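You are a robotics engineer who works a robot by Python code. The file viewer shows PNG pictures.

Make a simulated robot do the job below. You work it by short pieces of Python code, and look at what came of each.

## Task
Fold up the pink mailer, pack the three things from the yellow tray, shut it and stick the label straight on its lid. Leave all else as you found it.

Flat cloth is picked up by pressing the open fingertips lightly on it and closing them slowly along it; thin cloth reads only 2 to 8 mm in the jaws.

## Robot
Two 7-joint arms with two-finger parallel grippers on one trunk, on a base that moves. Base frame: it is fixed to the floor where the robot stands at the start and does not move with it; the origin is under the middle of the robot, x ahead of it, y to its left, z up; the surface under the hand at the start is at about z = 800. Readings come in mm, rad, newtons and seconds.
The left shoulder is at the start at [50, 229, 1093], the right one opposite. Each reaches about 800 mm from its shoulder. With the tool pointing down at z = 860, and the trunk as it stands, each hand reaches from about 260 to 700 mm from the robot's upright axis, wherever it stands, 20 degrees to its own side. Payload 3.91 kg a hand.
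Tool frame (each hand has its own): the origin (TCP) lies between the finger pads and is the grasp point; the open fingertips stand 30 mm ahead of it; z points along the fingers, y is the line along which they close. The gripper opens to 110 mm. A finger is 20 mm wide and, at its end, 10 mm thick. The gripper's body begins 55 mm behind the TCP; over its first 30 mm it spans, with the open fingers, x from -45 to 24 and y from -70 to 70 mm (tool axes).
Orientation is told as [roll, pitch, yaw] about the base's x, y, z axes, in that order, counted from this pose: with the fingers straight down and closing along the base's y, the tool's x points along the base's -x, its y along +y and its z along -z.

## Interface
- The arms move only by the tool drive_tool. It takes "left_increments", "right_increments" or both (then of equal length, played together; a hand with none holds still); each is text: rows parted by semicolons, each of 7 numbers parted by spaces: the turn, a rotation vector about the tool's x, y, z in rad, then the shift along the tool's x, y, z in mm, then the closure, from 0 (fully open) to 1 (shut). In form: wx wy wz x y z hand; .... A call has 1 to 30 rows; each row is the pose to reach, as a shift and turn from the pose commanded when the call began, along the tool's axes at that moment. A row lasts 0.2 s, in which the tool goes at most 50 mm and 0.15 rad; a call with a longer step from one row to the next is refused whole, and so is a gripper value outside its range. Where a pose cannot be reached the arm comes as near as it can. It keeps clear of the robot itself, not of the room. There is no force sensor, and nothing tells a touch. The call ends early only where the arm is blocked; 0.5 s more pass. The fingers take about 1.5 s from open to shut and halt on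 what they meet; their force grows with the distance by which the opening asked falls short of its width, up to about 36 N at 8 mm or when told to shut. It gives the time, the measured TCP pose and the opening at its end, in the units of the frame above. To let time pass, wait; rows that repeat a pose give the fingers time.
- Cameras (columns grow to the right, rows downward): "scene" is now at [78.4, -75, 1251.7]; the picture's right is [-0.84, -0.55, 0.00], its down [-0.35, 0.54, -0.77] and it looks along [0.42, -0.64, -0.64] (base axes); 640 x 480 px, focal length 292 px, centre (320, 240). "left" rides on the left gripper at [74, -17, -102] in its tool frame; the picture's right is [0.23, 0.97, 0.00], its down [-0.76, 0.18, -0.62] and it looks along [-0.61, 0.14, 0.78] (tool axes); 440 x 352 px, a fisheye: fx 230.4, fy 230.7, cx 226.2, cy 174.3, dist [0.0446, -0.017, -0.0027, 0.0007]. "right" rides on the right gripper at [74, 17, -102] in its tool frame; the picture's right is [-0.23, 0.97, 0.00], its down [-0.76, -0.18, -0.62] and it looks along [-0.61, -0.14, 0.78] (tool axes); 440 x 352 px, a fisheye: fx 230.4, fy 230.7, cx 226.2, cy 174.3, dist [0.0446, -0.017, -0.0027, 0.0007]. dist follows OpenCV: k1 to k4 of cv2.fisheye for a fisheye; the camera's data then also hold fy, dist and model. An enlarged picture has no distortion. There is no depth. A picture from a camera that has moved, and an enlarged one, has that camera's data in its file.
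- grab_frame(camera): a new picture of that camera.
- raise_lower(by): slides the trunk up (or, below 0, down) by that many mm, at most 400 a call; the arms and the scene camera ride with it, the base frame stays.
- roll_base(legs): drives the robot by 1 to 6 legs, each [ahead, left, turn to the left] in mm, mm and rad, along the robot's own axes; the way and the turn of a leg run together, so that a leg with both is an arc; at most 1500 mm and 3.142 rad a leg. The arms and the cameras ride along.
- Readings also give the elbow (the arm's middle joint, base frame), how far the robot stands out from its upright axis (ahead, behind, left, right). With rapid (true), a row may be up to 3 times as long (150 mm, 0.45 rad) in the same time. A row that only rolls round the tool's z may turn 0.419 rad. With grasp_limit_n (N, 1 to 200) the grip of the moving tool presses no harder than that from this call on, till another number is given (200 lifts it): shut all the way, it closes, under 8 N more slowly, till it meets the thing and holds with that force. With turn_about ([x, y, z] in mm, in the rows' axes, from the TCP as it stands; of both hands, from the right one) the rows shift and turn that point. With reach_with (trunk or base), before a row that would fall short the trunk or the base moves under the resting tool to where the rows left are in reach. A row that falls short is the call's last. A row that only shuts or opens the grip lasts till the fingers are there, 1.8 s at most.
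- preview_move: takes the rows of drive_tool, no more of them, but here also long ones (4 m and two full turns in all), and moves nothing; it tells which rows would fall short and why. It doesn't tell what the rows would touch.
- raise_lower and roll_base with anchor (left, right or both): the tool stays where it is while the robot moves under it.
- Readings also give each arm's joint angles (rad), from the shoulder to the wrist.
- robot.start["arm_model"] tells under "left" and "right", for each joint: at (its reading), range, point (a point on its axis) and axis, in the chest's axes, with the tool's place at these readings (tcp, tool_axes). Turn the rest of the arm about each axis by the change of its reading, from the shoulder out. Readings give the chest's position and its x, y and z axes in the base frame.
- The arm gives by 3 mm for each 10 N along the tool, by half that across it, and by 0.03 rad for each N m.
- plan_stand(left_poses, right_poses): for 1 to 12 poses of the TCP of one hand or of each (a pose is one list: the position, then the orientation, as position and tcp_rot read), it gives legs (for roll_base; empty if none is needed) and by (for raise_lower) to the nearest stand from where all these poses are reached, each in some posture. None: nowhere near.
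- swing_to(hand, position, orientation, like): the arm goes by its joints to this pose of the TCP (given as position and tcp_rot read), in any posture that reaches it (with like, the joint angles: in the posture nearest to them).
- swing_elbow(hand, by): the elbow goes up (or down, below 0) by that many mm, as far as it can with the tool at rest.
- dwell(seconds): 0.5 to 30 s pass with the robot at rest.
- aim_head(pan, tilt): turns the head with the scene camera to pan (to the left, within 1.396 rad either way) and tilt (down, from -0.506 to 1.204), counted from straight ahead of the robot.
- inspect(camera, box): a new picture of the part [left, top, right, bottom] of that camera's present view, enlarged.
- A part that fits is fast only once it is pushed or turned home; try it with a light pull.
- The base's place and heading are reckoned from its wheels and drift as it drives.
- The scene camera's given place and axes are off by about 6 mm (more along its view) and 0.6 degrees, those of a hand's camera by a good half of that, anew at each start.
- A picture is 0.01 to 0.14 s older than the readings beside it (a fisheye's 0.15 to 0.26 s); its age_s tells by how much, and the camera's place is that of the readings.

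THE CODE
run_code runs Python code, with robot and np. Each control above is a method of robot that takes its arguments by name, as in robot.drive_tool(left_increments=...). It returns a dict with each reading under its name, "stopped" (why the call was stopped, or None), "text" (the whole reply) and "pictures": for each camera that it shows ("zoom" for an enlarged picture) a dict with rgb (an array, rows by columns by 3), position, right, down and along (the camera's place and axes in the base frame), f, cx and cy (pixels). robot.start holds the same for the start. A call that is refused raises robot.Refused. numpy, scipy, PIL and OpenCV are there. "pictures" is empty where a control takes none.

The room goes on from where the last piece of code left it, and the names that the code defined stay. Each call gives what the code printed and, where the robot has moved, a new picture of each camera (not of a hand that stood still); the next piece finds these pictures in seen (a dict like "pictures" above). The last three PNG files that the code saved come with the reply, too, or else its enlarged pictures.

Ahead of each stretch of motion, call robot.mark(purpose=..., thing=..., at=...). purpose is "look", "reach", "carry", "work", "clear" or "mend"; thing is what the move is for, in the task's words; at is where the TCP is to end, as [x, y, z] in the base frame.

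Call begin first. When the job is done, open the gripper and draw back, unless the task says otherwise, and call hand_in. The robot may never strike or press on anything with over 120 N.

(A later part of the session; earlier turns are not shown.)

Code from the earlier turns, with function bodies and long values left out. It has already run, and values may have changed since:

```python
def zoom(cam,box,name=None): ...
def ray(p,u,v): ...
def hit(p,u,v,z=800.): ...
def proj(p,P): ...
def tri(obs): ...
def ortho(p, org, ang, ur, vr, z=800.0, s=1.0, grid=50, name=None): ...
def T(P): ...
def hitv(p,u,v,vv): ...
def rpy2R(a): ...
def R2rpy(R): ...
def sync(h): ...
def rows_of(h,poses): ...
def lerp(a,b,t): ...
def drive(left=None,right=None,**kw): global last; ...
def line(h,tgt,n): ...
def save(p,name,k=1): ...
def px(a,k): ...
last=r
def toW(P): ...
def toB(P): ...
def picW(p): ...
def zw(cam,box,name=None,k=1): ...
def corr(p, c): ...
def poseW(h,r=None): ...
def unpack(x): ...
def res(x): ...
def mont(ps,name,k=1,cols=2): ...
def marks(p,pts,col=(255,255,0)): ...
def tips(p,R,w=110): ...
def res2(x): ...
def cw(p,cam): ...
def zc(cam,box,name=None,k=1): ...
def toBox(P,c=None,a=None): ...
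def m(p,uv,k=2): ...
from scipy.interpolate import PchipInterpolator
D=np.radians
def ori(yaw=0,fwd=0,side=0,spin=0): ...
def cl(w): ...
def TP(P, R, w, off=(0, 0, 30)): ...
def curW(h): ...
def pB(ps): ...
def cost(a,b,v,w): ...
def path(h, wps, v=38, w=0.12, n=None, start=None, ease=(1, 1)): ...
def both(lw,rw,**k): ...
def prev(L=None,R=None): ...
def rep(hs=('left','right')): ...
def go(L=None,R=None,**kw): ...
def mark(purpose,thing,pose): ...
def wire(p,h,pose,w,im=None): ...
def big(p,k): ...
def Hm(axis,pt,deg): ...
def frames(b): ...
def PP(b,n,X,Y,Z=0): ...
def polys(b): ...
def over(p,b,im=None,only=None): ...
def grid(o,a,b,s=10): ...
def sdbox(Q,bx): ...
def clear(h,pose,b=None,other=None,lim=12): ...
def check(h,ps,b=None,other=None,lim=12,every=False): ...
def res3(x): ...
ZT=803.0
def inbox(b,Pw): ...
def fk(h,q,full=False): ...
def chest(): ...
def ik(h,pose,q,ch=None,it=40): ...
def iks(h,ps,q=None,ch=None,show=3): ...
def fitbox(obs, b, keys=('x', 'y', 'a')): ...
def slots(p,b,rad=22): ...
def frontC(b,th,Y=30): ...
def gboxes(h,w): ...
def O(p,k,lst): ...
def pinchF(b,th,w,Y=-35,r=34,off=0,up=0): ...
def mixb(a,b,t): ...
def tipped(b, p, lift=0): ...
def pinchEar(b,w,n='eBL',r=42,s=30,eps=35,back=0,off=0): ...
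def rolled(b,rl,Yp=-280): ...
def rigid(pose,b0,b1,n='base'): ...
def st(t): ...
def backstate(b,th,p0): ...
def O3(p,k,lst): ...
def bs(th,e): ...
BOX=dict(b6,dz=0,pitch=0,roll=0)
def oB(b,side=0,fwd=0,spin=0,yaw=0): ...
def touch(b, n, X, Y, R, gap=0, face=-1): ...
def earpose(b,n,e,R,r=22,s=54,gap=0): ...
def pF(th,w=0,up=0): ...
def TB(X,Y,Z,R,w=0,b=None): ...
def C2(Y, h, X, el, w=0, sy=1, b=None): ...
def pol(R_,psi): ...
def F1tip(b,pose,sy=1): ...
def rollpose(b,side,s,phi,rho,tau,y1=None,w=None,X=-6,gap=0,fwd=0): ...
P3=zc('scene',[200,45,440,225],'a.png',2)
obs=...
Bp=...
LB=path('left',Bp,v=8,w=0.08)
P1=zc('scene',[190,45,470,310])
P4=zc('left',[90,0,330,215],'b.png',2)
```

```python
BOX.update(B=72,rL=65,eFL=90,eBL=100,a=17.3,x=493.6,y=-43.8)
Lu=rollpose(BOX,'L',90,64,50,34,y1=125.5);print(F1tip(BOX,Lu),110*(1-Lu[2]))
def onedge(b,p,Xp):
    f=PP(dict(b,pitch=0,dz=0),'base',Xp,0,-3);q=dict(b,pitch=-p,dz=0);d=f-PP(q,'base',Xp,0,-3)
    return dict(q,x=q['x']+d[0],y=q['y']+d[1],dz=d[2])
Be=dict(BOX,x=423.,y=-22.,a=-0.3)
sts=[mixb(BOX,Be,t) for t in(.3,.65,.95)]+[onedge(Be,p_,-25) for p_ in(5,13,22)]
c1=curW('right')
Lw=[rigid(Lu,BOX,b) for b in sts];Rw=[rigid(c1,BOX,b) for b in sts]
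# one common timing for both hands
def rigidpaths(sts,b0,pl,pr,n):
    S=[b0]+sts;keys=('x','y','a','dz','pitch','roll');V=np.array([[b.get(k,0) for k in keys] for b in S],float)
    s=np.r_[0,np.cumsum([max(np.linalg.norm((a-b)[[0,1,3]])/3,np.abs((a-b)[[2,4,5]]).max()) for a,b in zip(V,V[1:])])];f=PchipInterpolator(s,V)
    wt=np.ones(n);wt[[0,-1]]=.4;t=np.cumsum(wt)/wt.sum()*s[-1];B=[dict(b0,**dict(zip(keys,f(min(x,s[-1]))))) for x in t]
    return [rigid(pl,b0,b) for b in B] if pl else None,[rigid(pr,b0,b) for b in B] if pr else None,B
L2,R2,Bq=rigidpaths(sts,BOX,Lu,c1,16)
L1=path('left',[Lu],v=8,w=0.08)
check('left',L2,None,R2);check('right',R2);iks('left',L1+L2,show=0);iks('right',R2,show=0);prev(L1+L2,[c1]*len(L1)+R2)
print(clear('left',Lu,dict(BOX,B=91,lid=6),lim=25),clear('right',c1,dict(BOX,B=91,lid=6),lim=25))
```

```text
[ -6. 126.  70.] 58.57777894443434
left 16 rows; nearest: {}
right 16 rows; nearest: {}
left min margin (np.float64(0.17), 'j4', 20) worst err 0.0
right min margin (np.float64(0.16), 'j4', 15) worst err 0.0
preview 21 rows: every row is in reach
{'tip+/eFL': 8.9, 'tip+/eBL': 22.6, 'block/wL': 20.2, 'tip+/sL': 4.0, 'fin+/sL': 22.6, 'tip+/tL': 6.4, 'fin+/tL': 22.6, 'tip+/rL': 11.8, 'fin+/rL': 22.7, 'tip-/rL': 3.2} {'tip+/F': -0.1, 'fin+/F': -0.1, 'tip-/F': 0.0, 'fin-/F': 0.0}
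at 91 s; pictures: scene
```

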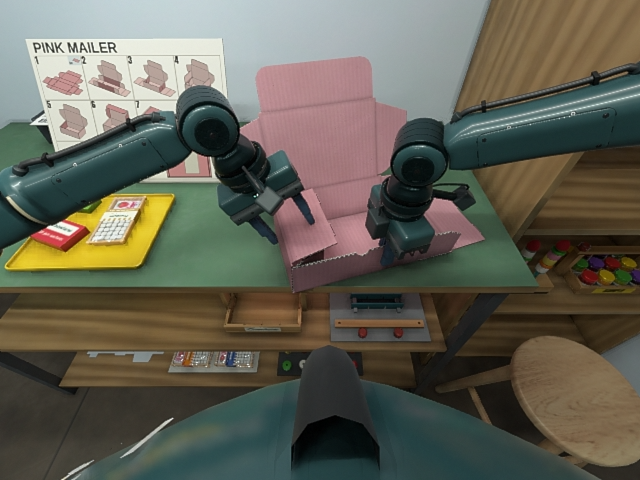

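```python
Lu=rollpose(BOX,'L',90,64,50,36,y1=125.5);L1=path('left',[Lu],v=8,w=0.08)
mark('mend','pink mailer left inner wall',L1[-1]);go(L1)
P1=zc('scene',[220,130,440,295]);save(over(big(P1,2),BOX),'a.png')
P4=zc('left',[90,0,330,215],'b.png',2)
```

```text
left tcp [452.6  68.7 913.1] tip [457.7  51.8 888.8] err [0.  0.8 0.9] rot err [ 0.     0.001 -0.004] w 60.1 q [1.115, 0.75, -1.119, 1.946, 1.422, -1.187, 1.379] elbow [ 267.  428. 1002.]
clock 92.5 chest [  -0.9   -3.4 1099.8]
at 93 s; pictures: scene, left, a.png, b.png
```

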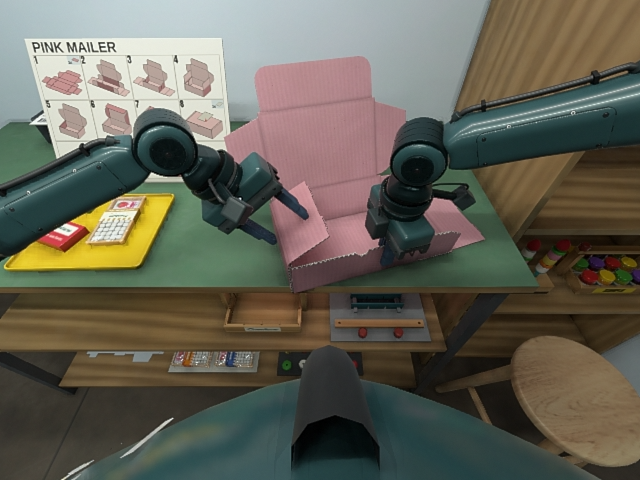

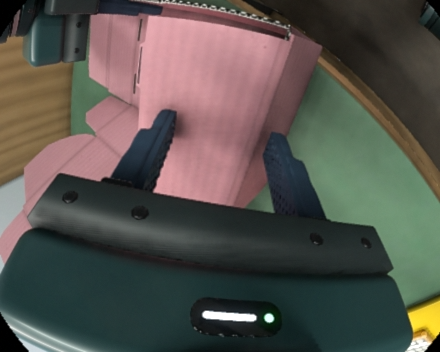

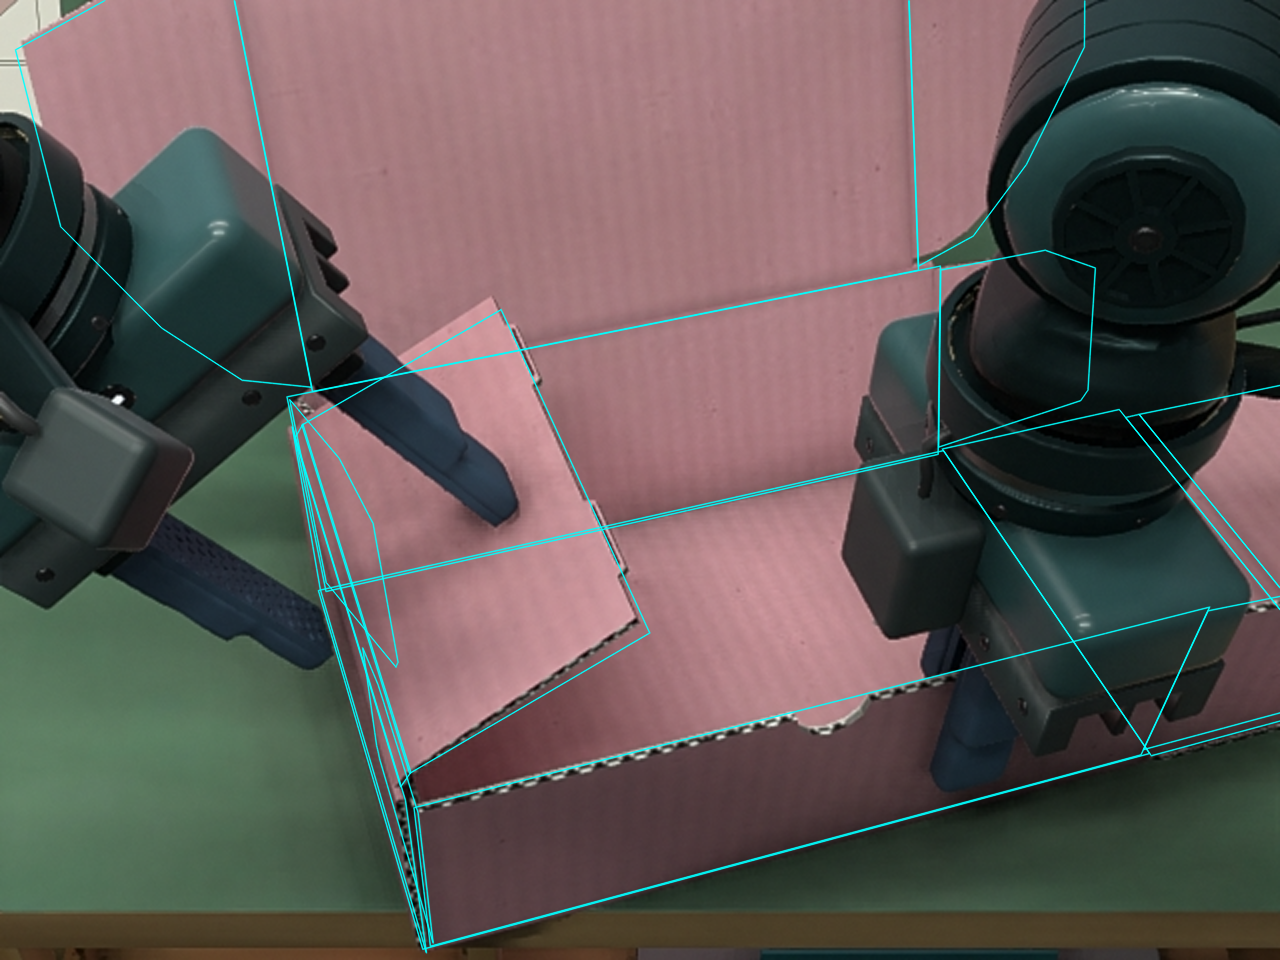

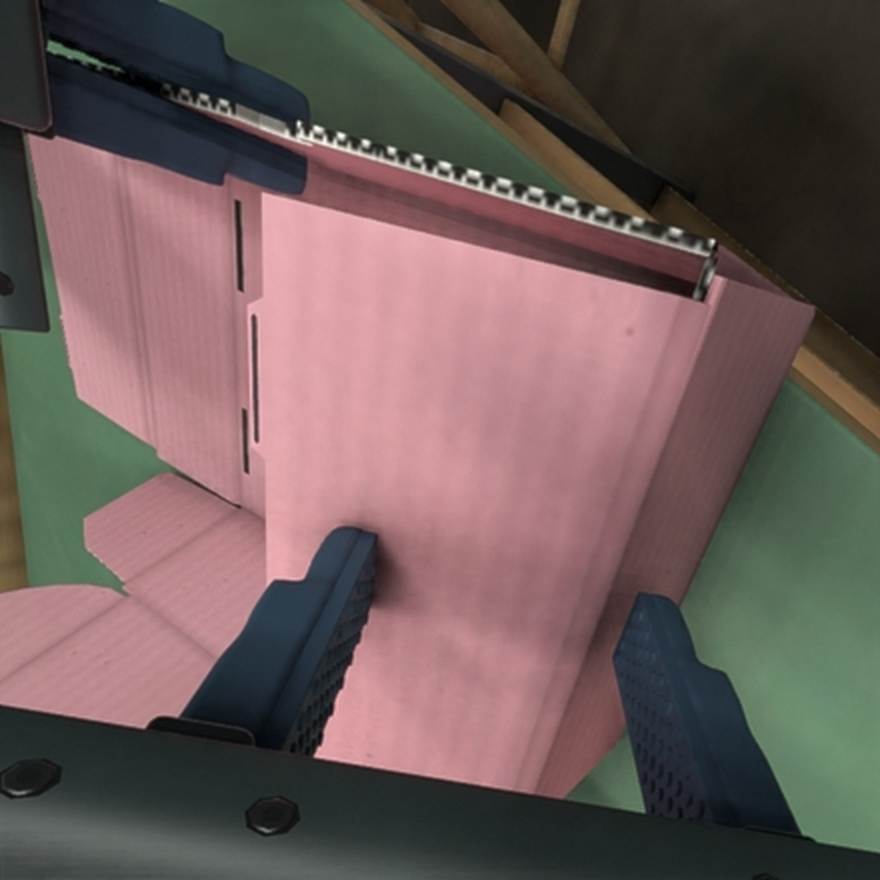

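```python
Rh=pF(89)
L2,R2,Bq=rigidpaths(sts,BOX,Lu,Rh,17)
if prev(L2,R2):
    mark('mend','pink mailer back wall',R2[-1]);go(L2,R2)
    BT=dict(Bq[-1],B=88,lid=3,eBL=90,F=88)
    P1=zc('scene',[140,60,540,360]);save(over(big(P1,2),BT),'a.png')
    P4=zc('left',[10,0,330,260]);save(over(big(P4,2),BT),'b.png')
```

```text
preview 17 rows: every row is in reach
left tcp [374.7  97.1 911.9] tip [383.7  79.4 889.5] err [0.5 0.  0.8] rot err [-0.002 -0.002 -0.003] w 60.0 q [0.988, 1.023, -1.114, 2.346, 1.22, -1.018, 1.121] elbow [ 198.  483. 1011.]
right tcp [324.9 -68.6 838.6] tip [336.8 -68.6 811.1] err [-0.5 -2.2  1.2] rot err [ 0.003 -0.007 -0.001] w 2.5 q [1.88, 0.276, -2.194, 2.349, 1.016, -1.199, 0.648] elbow [ 341. -300. 1182.]
clock 96.3 chest [  -0.5   -1.8 1100.2]
at 96 s; pictures: scene, right, left, a.png, b.png
```

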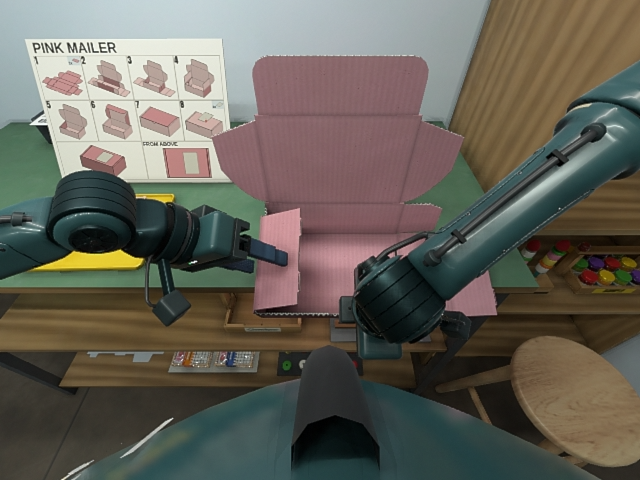

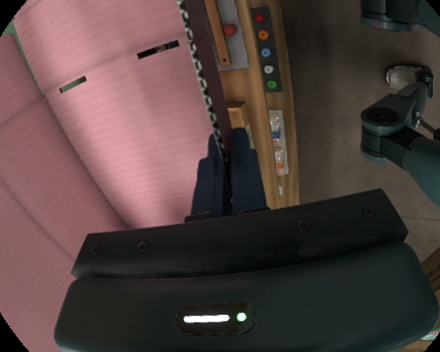

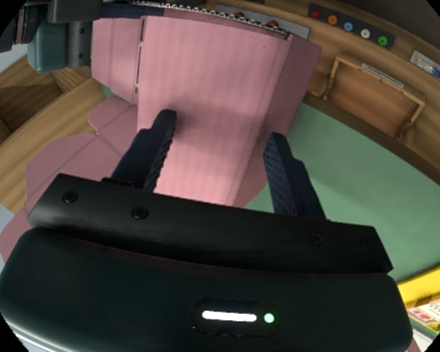

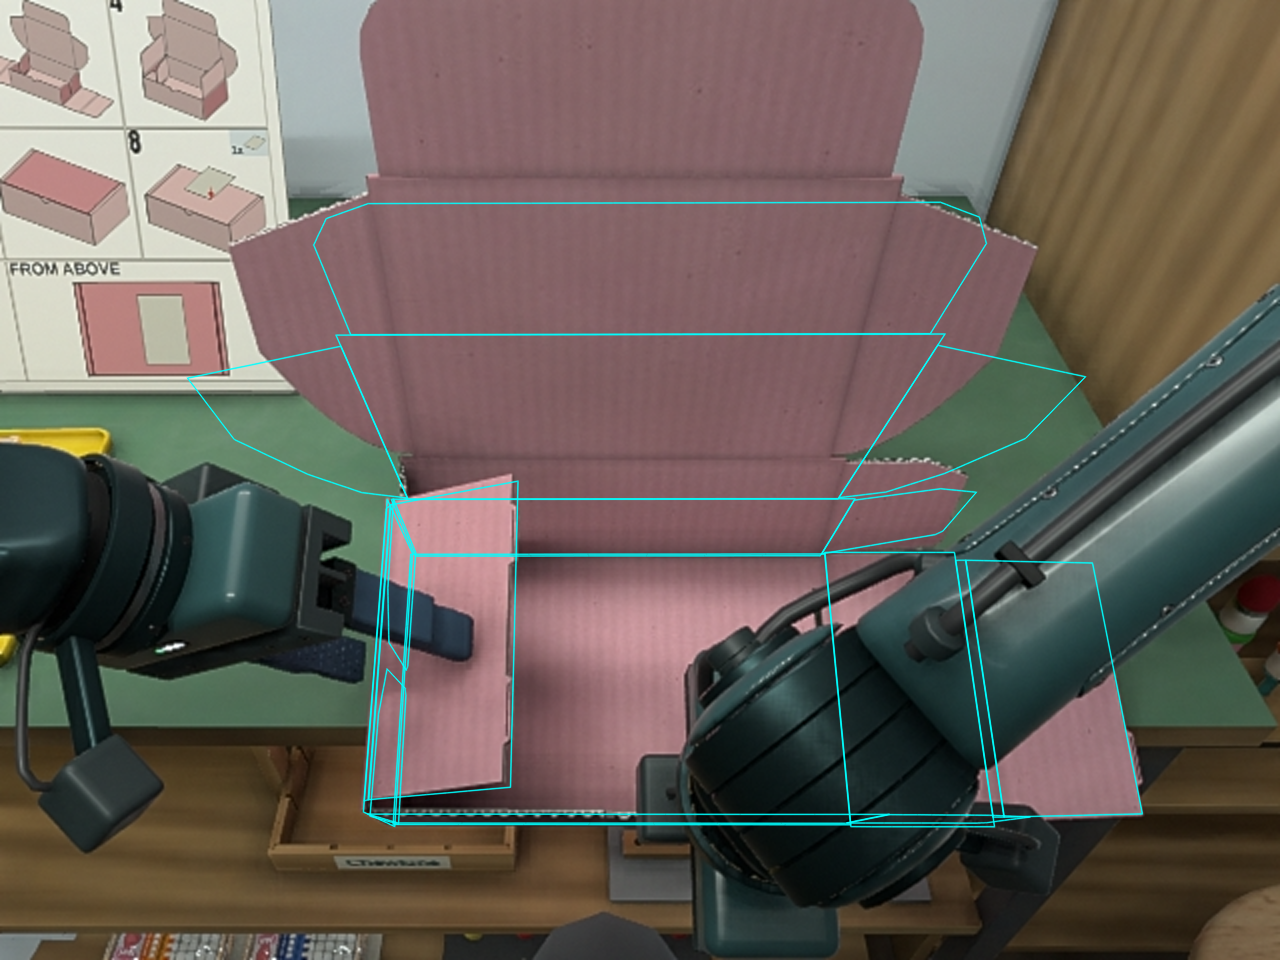

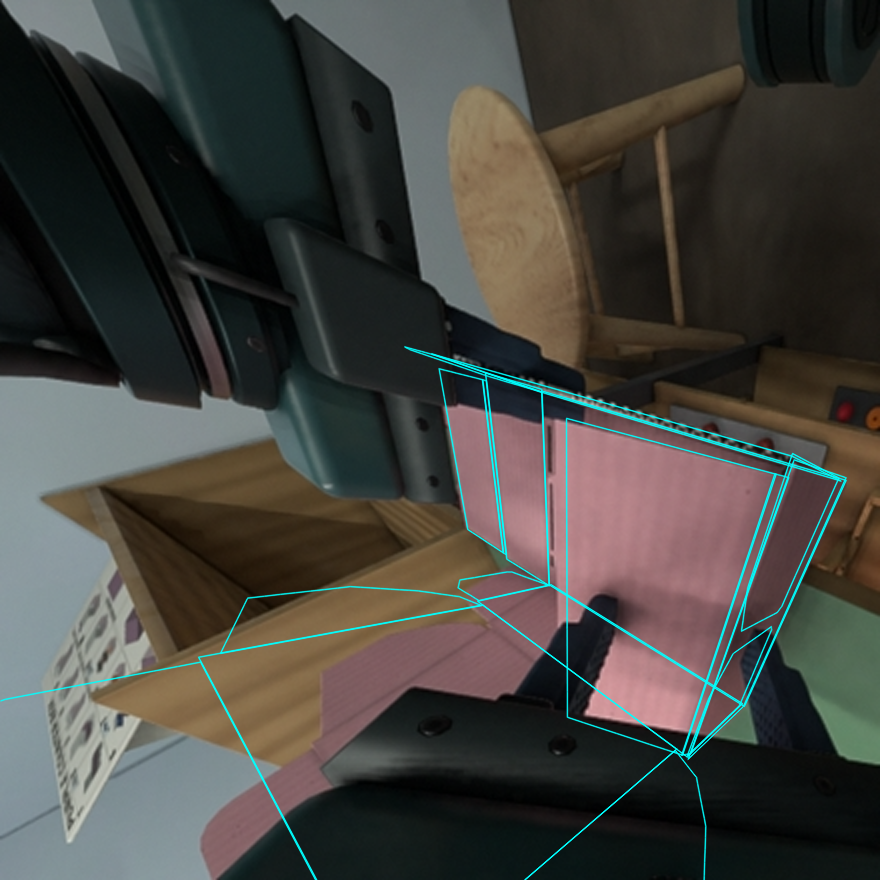

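```python
obs=O(P1,2,[((366,176),'lid',300,110),((904,177),'lid',300,-110),((1037,247),'wR',270,-176),((228,243),'wL',270,176),((257,347),'wL',218,176),((1000,350),'wR',218,-176),((400,455),'B',151.5,119),((845,457),'B',151.5,-119),((966,476),'eBR',133.3,-190.6)])
b8=fitbox(obs,dict(BT,B=72,lid=0),('B','lid','eBR'))
P3=zc('scene',[235,190,325,258],'a.png',2)
save(over(big(P1,2),b8),'b.png')
```

```text
{'B': 66.5, 'lid': 0.7, 'eBR': -4.7} resid [-0.1  1.2 -2.1  0.2 -1.4 -0.8 -0.7  2.  -0.1  1.1 -2.5 -1.1 -2.   0.8  0.7 -0.6  1.2 -0.7]
at 96 s; pictures: a.png, b.png
```

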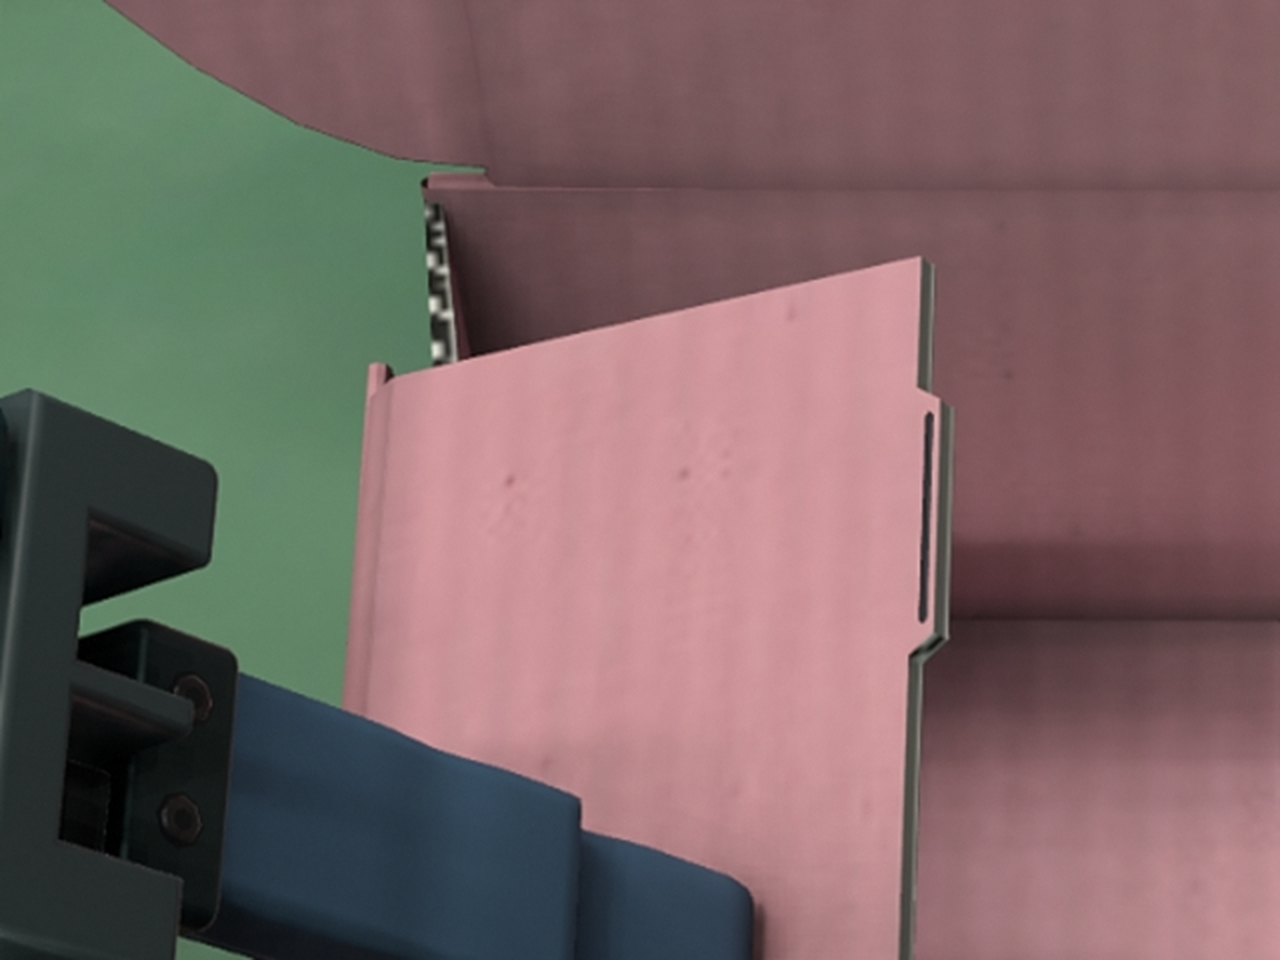

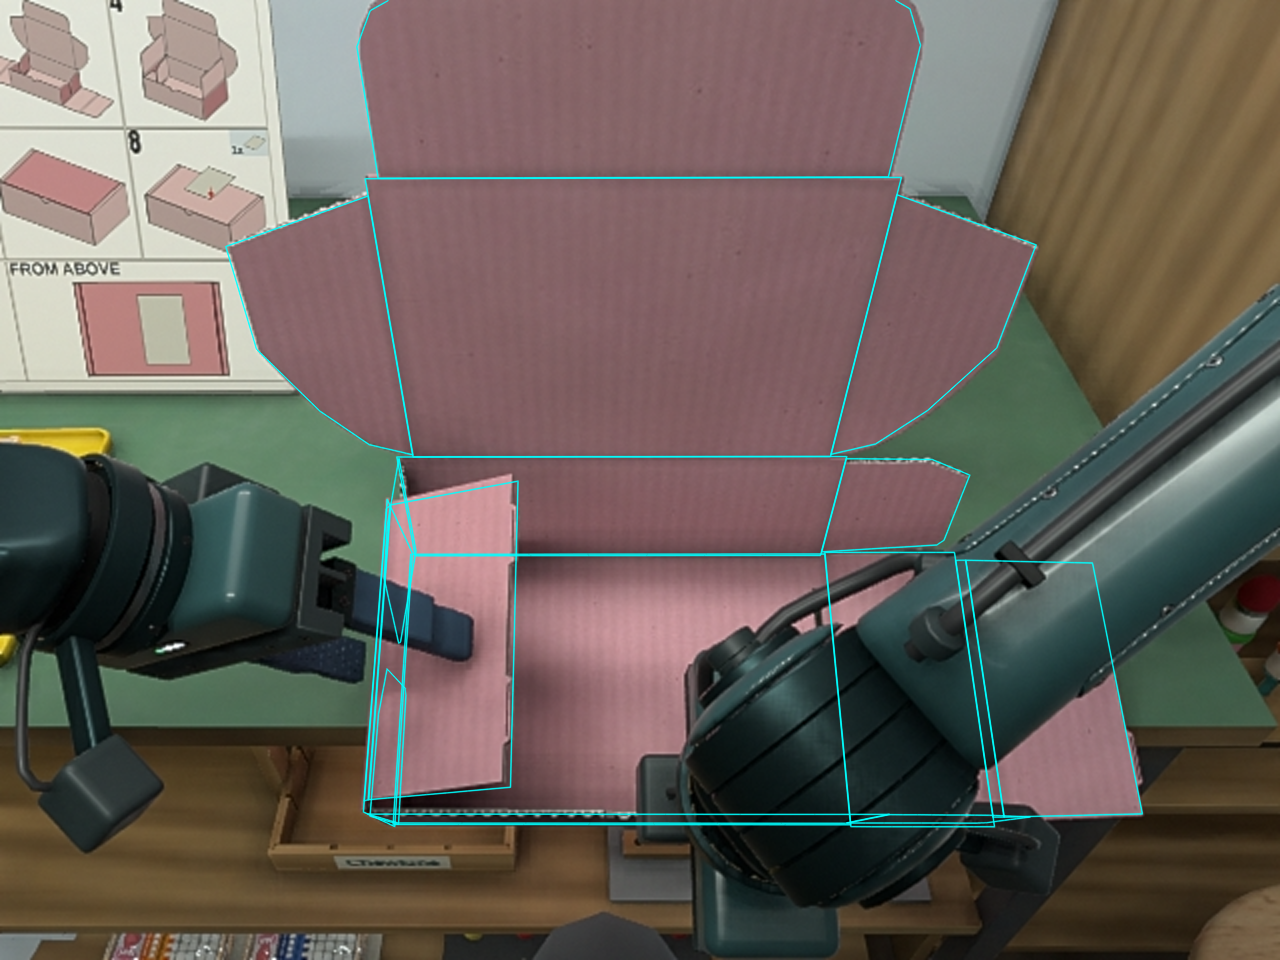

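```python
Bn=dict(BOX,x=490.,y=78.,a=-17.5,pitch=0,dz=0,roll=0,B=67,lid=0,eBR=-5,F=88,rL=63,eBL=97)
b0=Bq[-1];Be0=dict(Be,pitch=0,dz=0)
sts2=[onedge(Be,12,-25),dict(onedge(Be,3,-25),y=-16),dict(Be0,x=440,y=8,a=-4),dict(Be0,x=468,y=46,a=-11),Bn]
L2,R2,Bq2=rigidpaths(sts2,b0,curW('left'),curW('right'),16)
print([round(min(polys(dict(b,sR=0))[n][:,2].min() for n in('base','rR')),1) for b in Bq2])
check('left',L2,None,R2);check('right',R2);iks('left',L2,show=0);iks('right',R2,show=0)
print({n:V.max(0).round(0) for n,V in polys(Bn).items() if n in('wL','flap')})
if prev(L2,R2):
    mark('mend','pink mailer',R2[-1]);go(L2,R2)
    BOX=Bn
    P1=zc('scene',[130,50,450,290]);save(over(big(P1,2),BOX),'a.png')
    P4=zc('left',[90,0,330,215]);save(over(big(P4,2),BOX),'b.png')
    P5=cw(robot.grab_frame(camera='right')['pictures']['right'],'right');save(over(big(P5,2),BOX),'c.png')
```

```text
[np.float64(784.6), np.float64(788.0), np.float64(791.5), np.float64(795.4), np.float64(799.1), np.float64(801.1), np.float64(802.4), np.float64(803.0), np.float64(803.0), np.float64(803.0), np.float64(803.0), np.float64(803.0), np.float64(803.0), np.float64(803.0), np.float64(803.0), np.float64(803.0)]
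left 16 rows; nearest: {}
right 16 rows; nearest: {}
left min margin (np.float64(0.19), 'j4', 0) worst err 0.0
right min margin (np.float64(0.18), 'j4', 0) worst err 0.0
{'flap': array([ 698.,  129., 1071.]), 'wL': array([ 688.,  207., 1001.])}
preview 16 rows: every row is in reach
left tcp [521.  192.9 913.2] tip [515.6 176.  889. ] err [ 0.9 -0.3  1. ] rot err [-0.002 -0.    -0.003] w 60.2 q [1.22, 0.716, -1.066, 1.285, 1.861, -1.618, 0.234] elbow [ 287.  417. 1022.]
right tcp [401.8  57.6 863. ] tip [402.5  57.5 833. ] err [-0.3 -0.9  1.2] rot err [ 0.002 -0.008  0.003] w 2.5 q [1.829, 0.012, -1.993, 1.597, 1.815, -1.162, 0.216] elbow [ 351. -216. 1168.]
clock 99.9 chest [  -0.8   -1.9 1096.1]
at 100 s; pictures: scene, right, left, a.png, b.png, c.png
```

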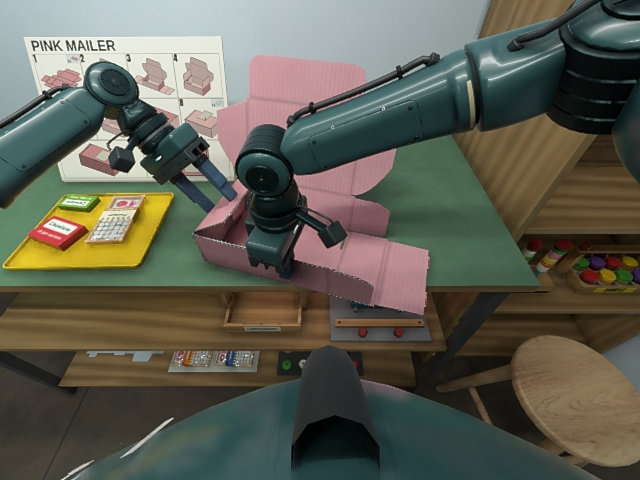

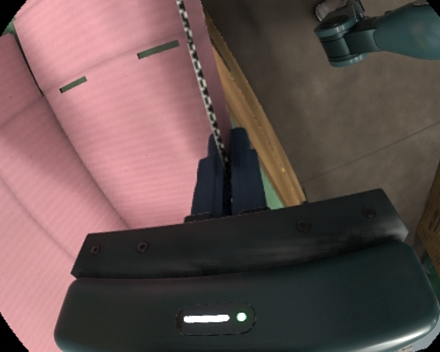

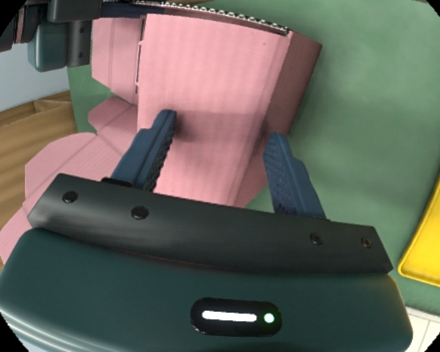

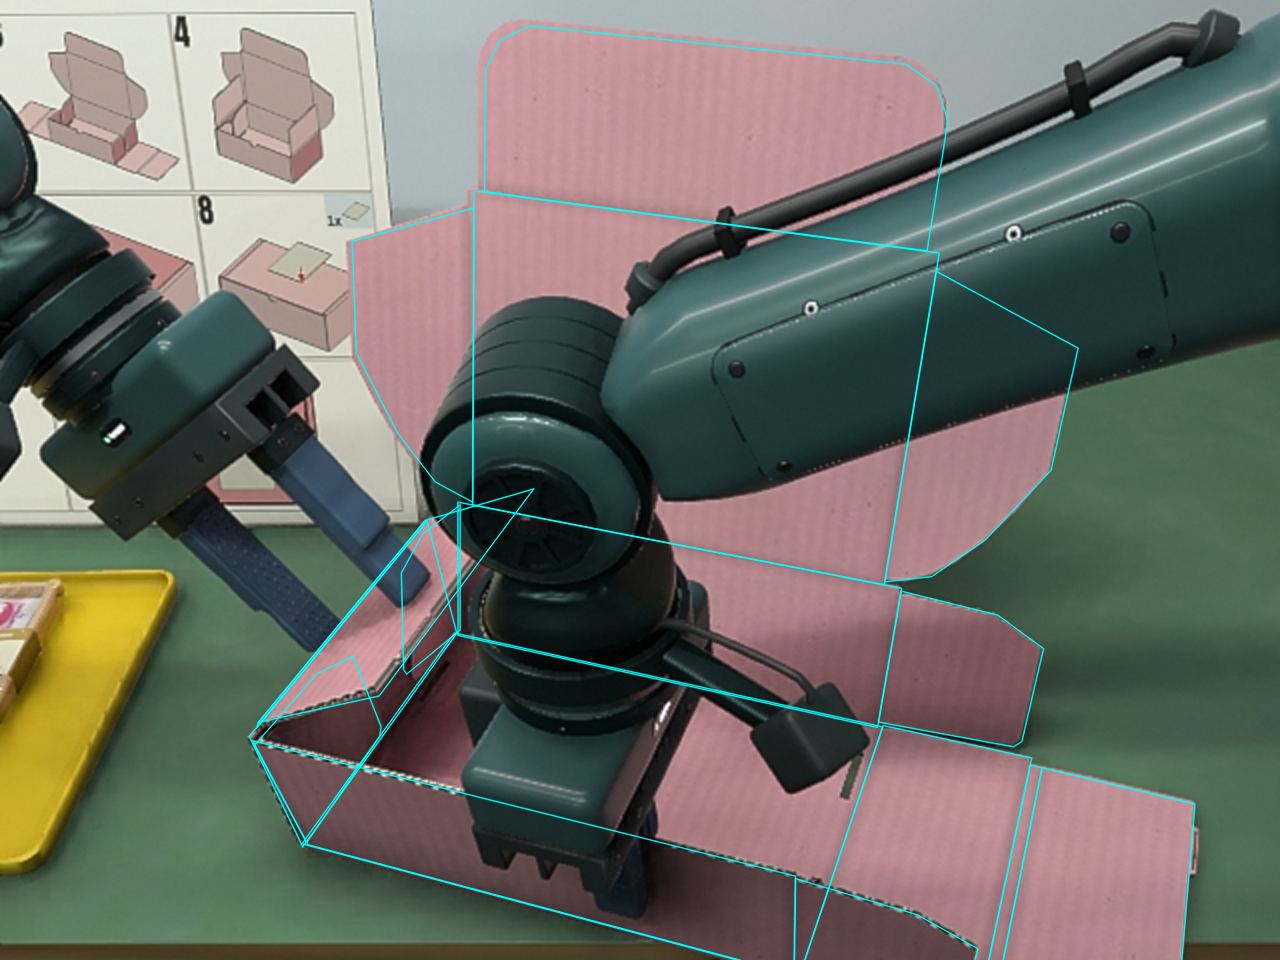

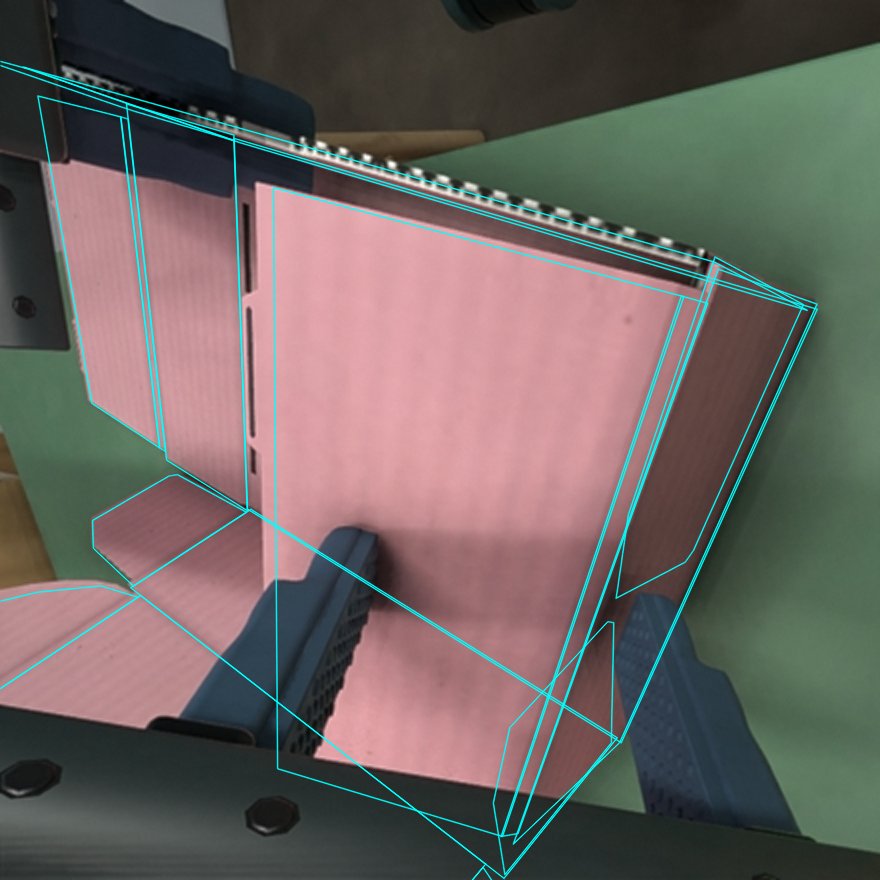

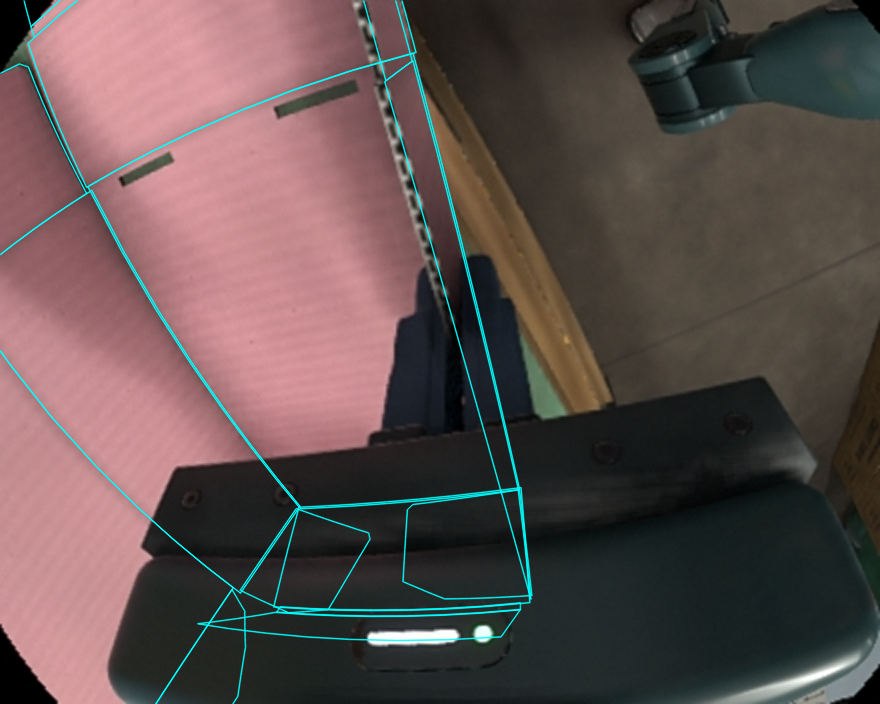

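```python
def f1pose(b,X,Y,h,yaw,tau,w,sy=1):
    R=oB(b,side=-sy*tau,yaw=sy*yaw);return TP(PP(b,'base',X,sy*Y,h),R,w,(0,sy*w/2,30))
def implied(b,pose,sy=1):
    w=110*(1-pose[2]);V=np.array([inbox(b,pose[0]+pose[1]@[x,-sy*(w/2+dy),z]) for x in(-10,10) for dy,z in((0,30),(7,30),(10,26))]);Y=sy*V[:,1];h=V[:,2]+1.2
    for ph in np.arange(5,200,.5):
        p=D(ph);o=np.array([121.5-5.9*np.sin(p/2),76+5.9*np.cos(p/2)]);d=(Y-o[0])*np.cos(p)+(h-o[1])*np.sin(p)-1.5
        if d.min()>0: k=d.argmin();return ph,round(-(Y[k]-o[0])*np.sin(p)+(h[k]-o[1])*np.cos(p)),round(V[k,0])
KX,KY=-78.3,122.6
def corner(b,tau,w,h,d=0): return f1pose(b,KX-d*np.cos(D(42)),KY+d*np.sin(D(42)),h,48,tau,w)
print('now',implied(BOX,curW('left')))
W1=[f1pose(BOX,-42,131,64,20,34,68),f1pose(BOX,-70,133,62,38,30,80),corner(BOX,27,88,61,6),corner(BOX,26,86,60,0)]
for l in W1: print(implied(BOX,l),clear('left',l,BOX,curW('right'),lim=8))
for k in[(22,84,60),(19,83,60),(16,82,59),(14,81,58),(11,80,55),(6,78,52),(2,74,46),(0,66,38),(0,55,32),(0,42,28),(0,28,27),(0,24,27)]:
    l=corner(BOX,*k);im=implied(BOX,l);print(k,im,clear('left',l,dict(BOX,B=90,rL=im[0],eBL=90),lim=6))
L1=path('left',W1,v=14,w=0.11);iks('left',L1,show=4);prev(L1)
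```

```text
now (np.float64(63.5), 47, 4)
(np.float64(65.0), 49, -32) {'tip+/sL': 6.3, 'tip-/rL': 0.4}
(np.float64(66.0), 51, -35) {'tip+/F': 8.0, 'tip+/sL': 5.5, 'tip-/rL': -0.5}
(np.float64(69.5), 56, -31) {'tip+/F': 7.8, 'tip+/eFL': 7.8, 'tip+/sL': 7.0, 'tip-/rL': -2.4}
(np.float64(73.5), 57, -28) {'tip+/F': 2.1, 'tip+/eFL': 1.9, 'tip+/sL': 1.1, 'tip-/rL': -3.9}
(22, 84, 60) (np.float64(79.5), 56, -27) {'tip+/F': 2.1, 'tip+/eFL': 1.9, 'tip+/sL': 1.1, 'tip-/rL': 2.0}
(19, 83, 60) (np.float64(83.5), 55, -27) {'tip+/F': 2.1, 'tip+/eFL': 1.9, 'tip+/sL': 1.1, 'tip-/rL': 1.8}
(16, 82, 59) (np.float64(89.0), 55, -26) {'tip+/F': 1.8, 'tip+/eFL': 2.1, 'tip+/sL': 1.4, 'tip-/rL': 1.5}
(14, 81, 58) (np.float64(94.0), 40, -13) {'tip+/F': 2.0, 'tip+/eFL': 1.9, 'tip+/sL': 1.0, 'tip-/rL': 1.2}
(11, 80, 55) (np.float64(104.0), 40, -13) {'tip+/F': 2.0, 'tip+/eFL': 2.0, 'tip+/sL': 1.0, 'tip-/rL': 1.3}
(6, 78, 52) (np.float64(117.0), 42, -14) {'tip+/F': 2.1, 'fin+/F': 4.4, 'tip+/eFL': 2.0, 'fin+/eFL': 5.5, 'tip+/sL': 1.0, 'fin+/sL': 3.5, 'tip-/rL': 2.5}
(2, 74, 46) (np.float64(131.0), 46, -17) {'tip+/F': 2.2, 'fin+/F': 2.4, 'tip+/eFL': 2.2, 'fin+/eFL': 2.4, 'tip+/sL': 1.0, 'fin+/sL': 1.9, 'fin+/tL': 5.7, 'tip-/rL': 2.2}
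(0, 66, 38) (np.float64(144.0), 49, -23) {'tip+/F': 1.7, 'fin+/F': 1.4, 'tip+/eFL': 1.8, 'fin+/eFL': 1.5, 'tip+/sL': 1.0, 'fin+/sL': 1.0, 'fin+/tL': 4.7, 'tip-/rL': 1.6}
(0, 55, 32) (np.float64(155.0), 49, -31) {'tip+/F': 1.9, 'fin+/F': 1.4, 'tip+/eFL': 1.9, 'fin+/eFL': 1.5, 'tip+/sL': 1.0, 'fin+/sL': 1.0, 'fin+/tL': 4.7, 'tip-/rL': 2.7}
(0, 42, 28) (np.float64(166.0), 49, -40) {'tip+/F': 2.1, 'fin+/F': 1.4, 'tip+/eFL': 2.0, 'fin+/eFL': 1.5, 'tip+/sL': 1.0, 'fin+/sL': 1.0, 'fin+/tL': 4.7, 'tip-/rL': 2.9}
(0, 28, 27) (np.float64(177.0), 48, -51) {'tip+/F': 2.1, 'fin+/F': 1.4, 'tip+/eFL': 2.1, 'fin+/eFL': 1.5, 'tip+/sL': 1.0, 'fin+/sL': 1.0, 'fin+/tL': 4.7, 'fin-/tL': 3.7, 'tip-/rL': 2.9, 'fin-/rL': 3.2}
(0, 24, 27) (np.float64(180.0), 48, -54) {'tip+/F': 2.1, 'fin+/F': 1.4, 'tip+/eFL': 2.1, 'fin+/eFL': 1.5, 'tip-/eFL': 5.0, 'fin-/eFL': 4.3, 'tip+/sL': 1.0, 'fin+/sL': 1.0, 'fin+/tL': 4.7, 'fin-/tL': 1.3, 'tip-/rL': 1.8, 'fin-/rL': 0.9}
0 [ 1.2   0.76 -1.06  1.35  1.85 -1.58  0.3 ] 0.0 0.0 elb [ 274.  427. 1020.] wr [ 543.  303. 1066.]
4 [ 1.12  0.97 -1.05  1.72  1.75 -1.33  0.79] 0.0 0.0 elb [ 223.  474. 1024.] wr [ 469.  307. 1071.]
8 [ 1.15  1.04 -1.1   1.96  1.5  -1.27  1.38] 0.0 0.0 elb [ 209.  486. 1034.] wr [ 418.  276. 1080.]
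9 [ 1.16  1.01 -1.12  1.95  1.48 -1.29  1.39] 0.0 0.0 elb [ 216.  481. 1033.] wr [ 423.  268. 1080.]
left min margin (np.float64(0.43), 'j6', 0) worst err 0.0
preview 10 rows: every row is in reach
at 100 s; pictures: scene
```

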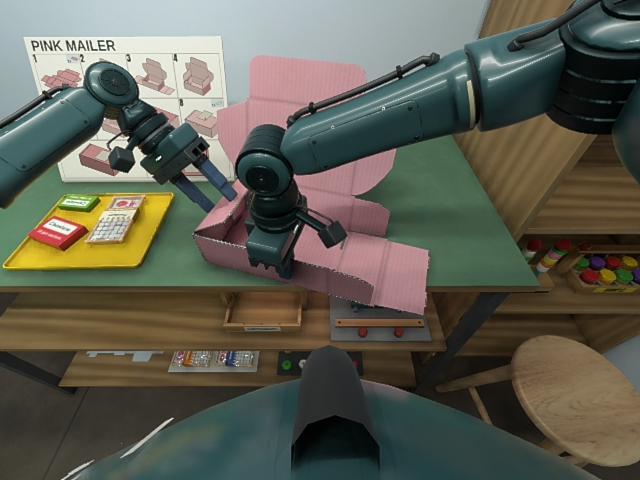

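```python
W1=[f1pose(BOX,-42,131,64,20,34,68),f1pose(BOX,-70,133,63,38,31,79),corner(BOX,30,86,62,6),corner(BOX,30,85,61,0.5)]
print([implied(BOX,l) for l in W1]);L1=path('left',W1,v=14,w=0.11)
mark('mend','pink mailer front corner',L1[-1]);go(L1)
P1=zc('scene',[165,190,255,258]);save(over(big(P1,1.5),BOX),'a.png')
P4=zc('left',[200,60,360,220]);save(over(big(P4,2),BOX,only=['sL','F']),'b.png')
```

```text
[(np.float64(65.0), 49, -32), (np.float64(64.0), 51, -36), (np.float64(64.5), 55, -34), (np.float64(67.0), 57, -31)]
left tcp [462.6 198.2 911.4] tip [470.2 185.1 885.5] err [-0.4 -1.9  0.2] rot err [-0.005  0.002 -0.   ] w 85.5 q [1.107, 1.059, -1.082, 1.967, 1.506, -1.21, 1.358] elbow [ 202.  488. 1031.]
clock 102.2 chest [  -0.9   -3.  1099.2]
at 102 s; pictures: scene, left, a.png, b.png
```

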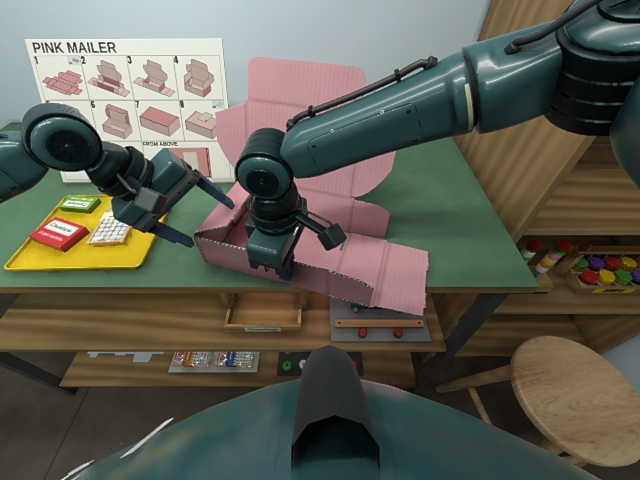

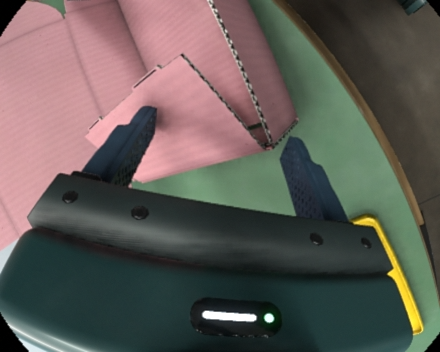

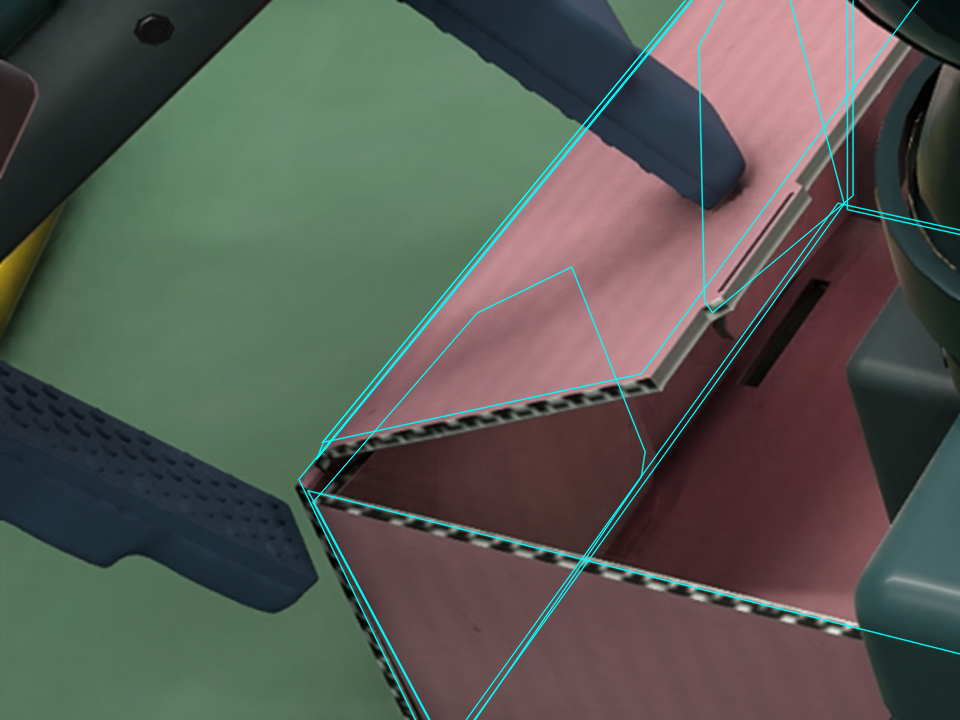

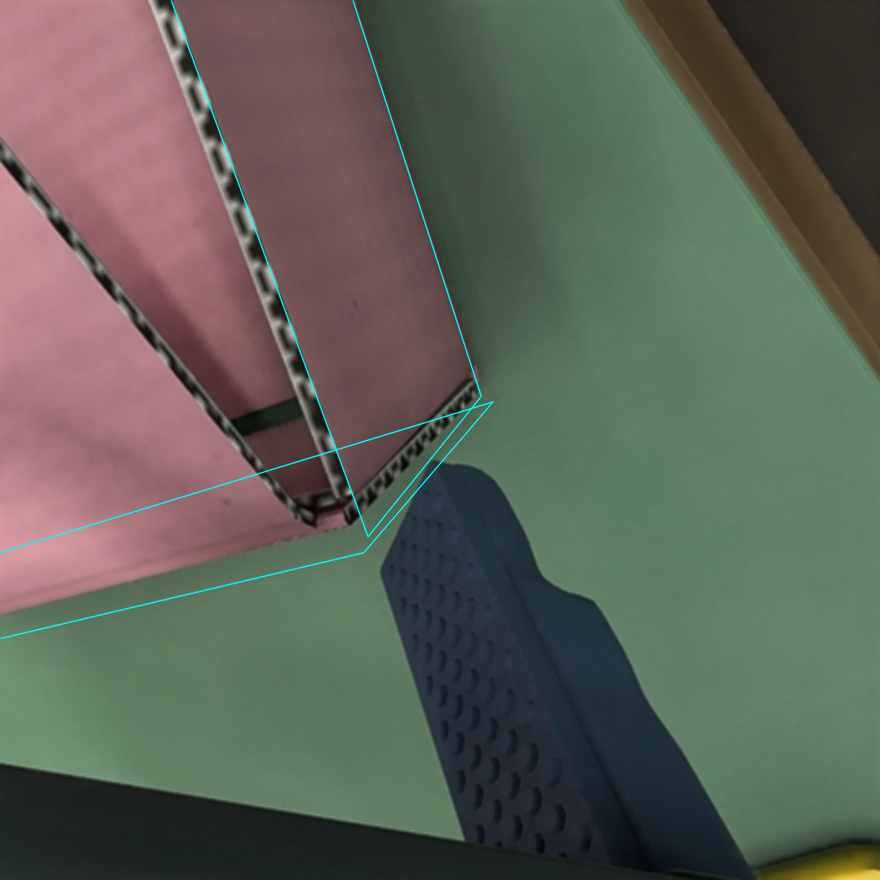

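```python
pm,Rm=poseW('left');c0=curW('left');w_=last['left_gripper_width']
for x in(10,-10): print('tip px',(proj(P4,pm+Rm@[x*.975,w_/2+1,28.7])*2+.5).round(0))
def tocmd(P): return c0[0]+c0[1]@(Rm.T@(P-pm))
for uv,h in(((350,523),76),((474,380),-1)):
    P=hit(P4,*px(uv,2),ZT+h);print(inbox(BOX,P).round(1),inbox(BOX,tocmd(P)).round(1))
for x in(10,-10): print('tip scene px',(proj(P1,c0[0]+c0[1]@[x*.975,w_/2+1,28.7])*1.5+.25).round(0))
print(inbox(BOX,hit(P1,*px((296,486),1.5),ZT+75)).round(1))
```

```text
tip px [434. 465.]
tip px [382. 575.]
[-78. 116.  76.] [-78.3 118.1  75.9]
[-75.9 115.7  -1. ] [-76.1 118.2  -1.1]
tip scene px [317. 579.]
tip scene px [286. 502.]
[-79.3 120.3  75. ]
at 102 s; pictures: none, as the robot has not moved
```

```python
def shiftB(b,dX=0,dY=0): 
    P=PP(dict(b,pitch=0,roll=0),'base',dX,dY);return dict(b,x=P[0],y=P[1])
BOX=shiftB(BOX,0,-2.8);KX,KY=-78.4,122.4
L1=path('left',[corner(BOX,27,85,60.5,0),corner(BOX,21,83.5,60,0)],v=5,w=0.06);print(implied(BOX,L1[-1]),len(L1))
mark('mend','pink mailer front corner',L1[-1]);go(L1);rep(['right'])
P1=zc('scene',[165,170,285,260]);save(over(big(P1,1.5),dict(BOX,rL=78)),'a.png')
P4=zc('left',[200,60,360,220]);save(over(big(P4,2),BOX,only=['sL','F']),'b.png')
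```

```text
(np.float64(81.0), 56, -27) 5
left tcp [465.2 192.  910.1] tip [470.9 182.6 882.2] err [-0.3  0.7  4.1] rot err [-0.007 -0.007  0.002] w 83.8 q [1.183, 0.956, -1.129, 1.92, 1.454, -1.384, 1.429] elbow [ 233.  469. 1037.]
clock 103.6 chest [  -1.4   -2.9 1099.2]
right tcp [401.6  57.7 863. ] tip [402.4  57.5 833. ] err [-0.4 -0.9  1.2] rot err [ 0.    -0.009  0.001] w 2.5 q [1.824, 0.01, -1.998, 1.595, 1.81, -1.155, 0.22] elbow [ 352. -216. 1172.]
clock 103.6 chest [  -1.4   -2.9 1099.2]
at 104 s; pictures: scene, left, a.png, b.png
```

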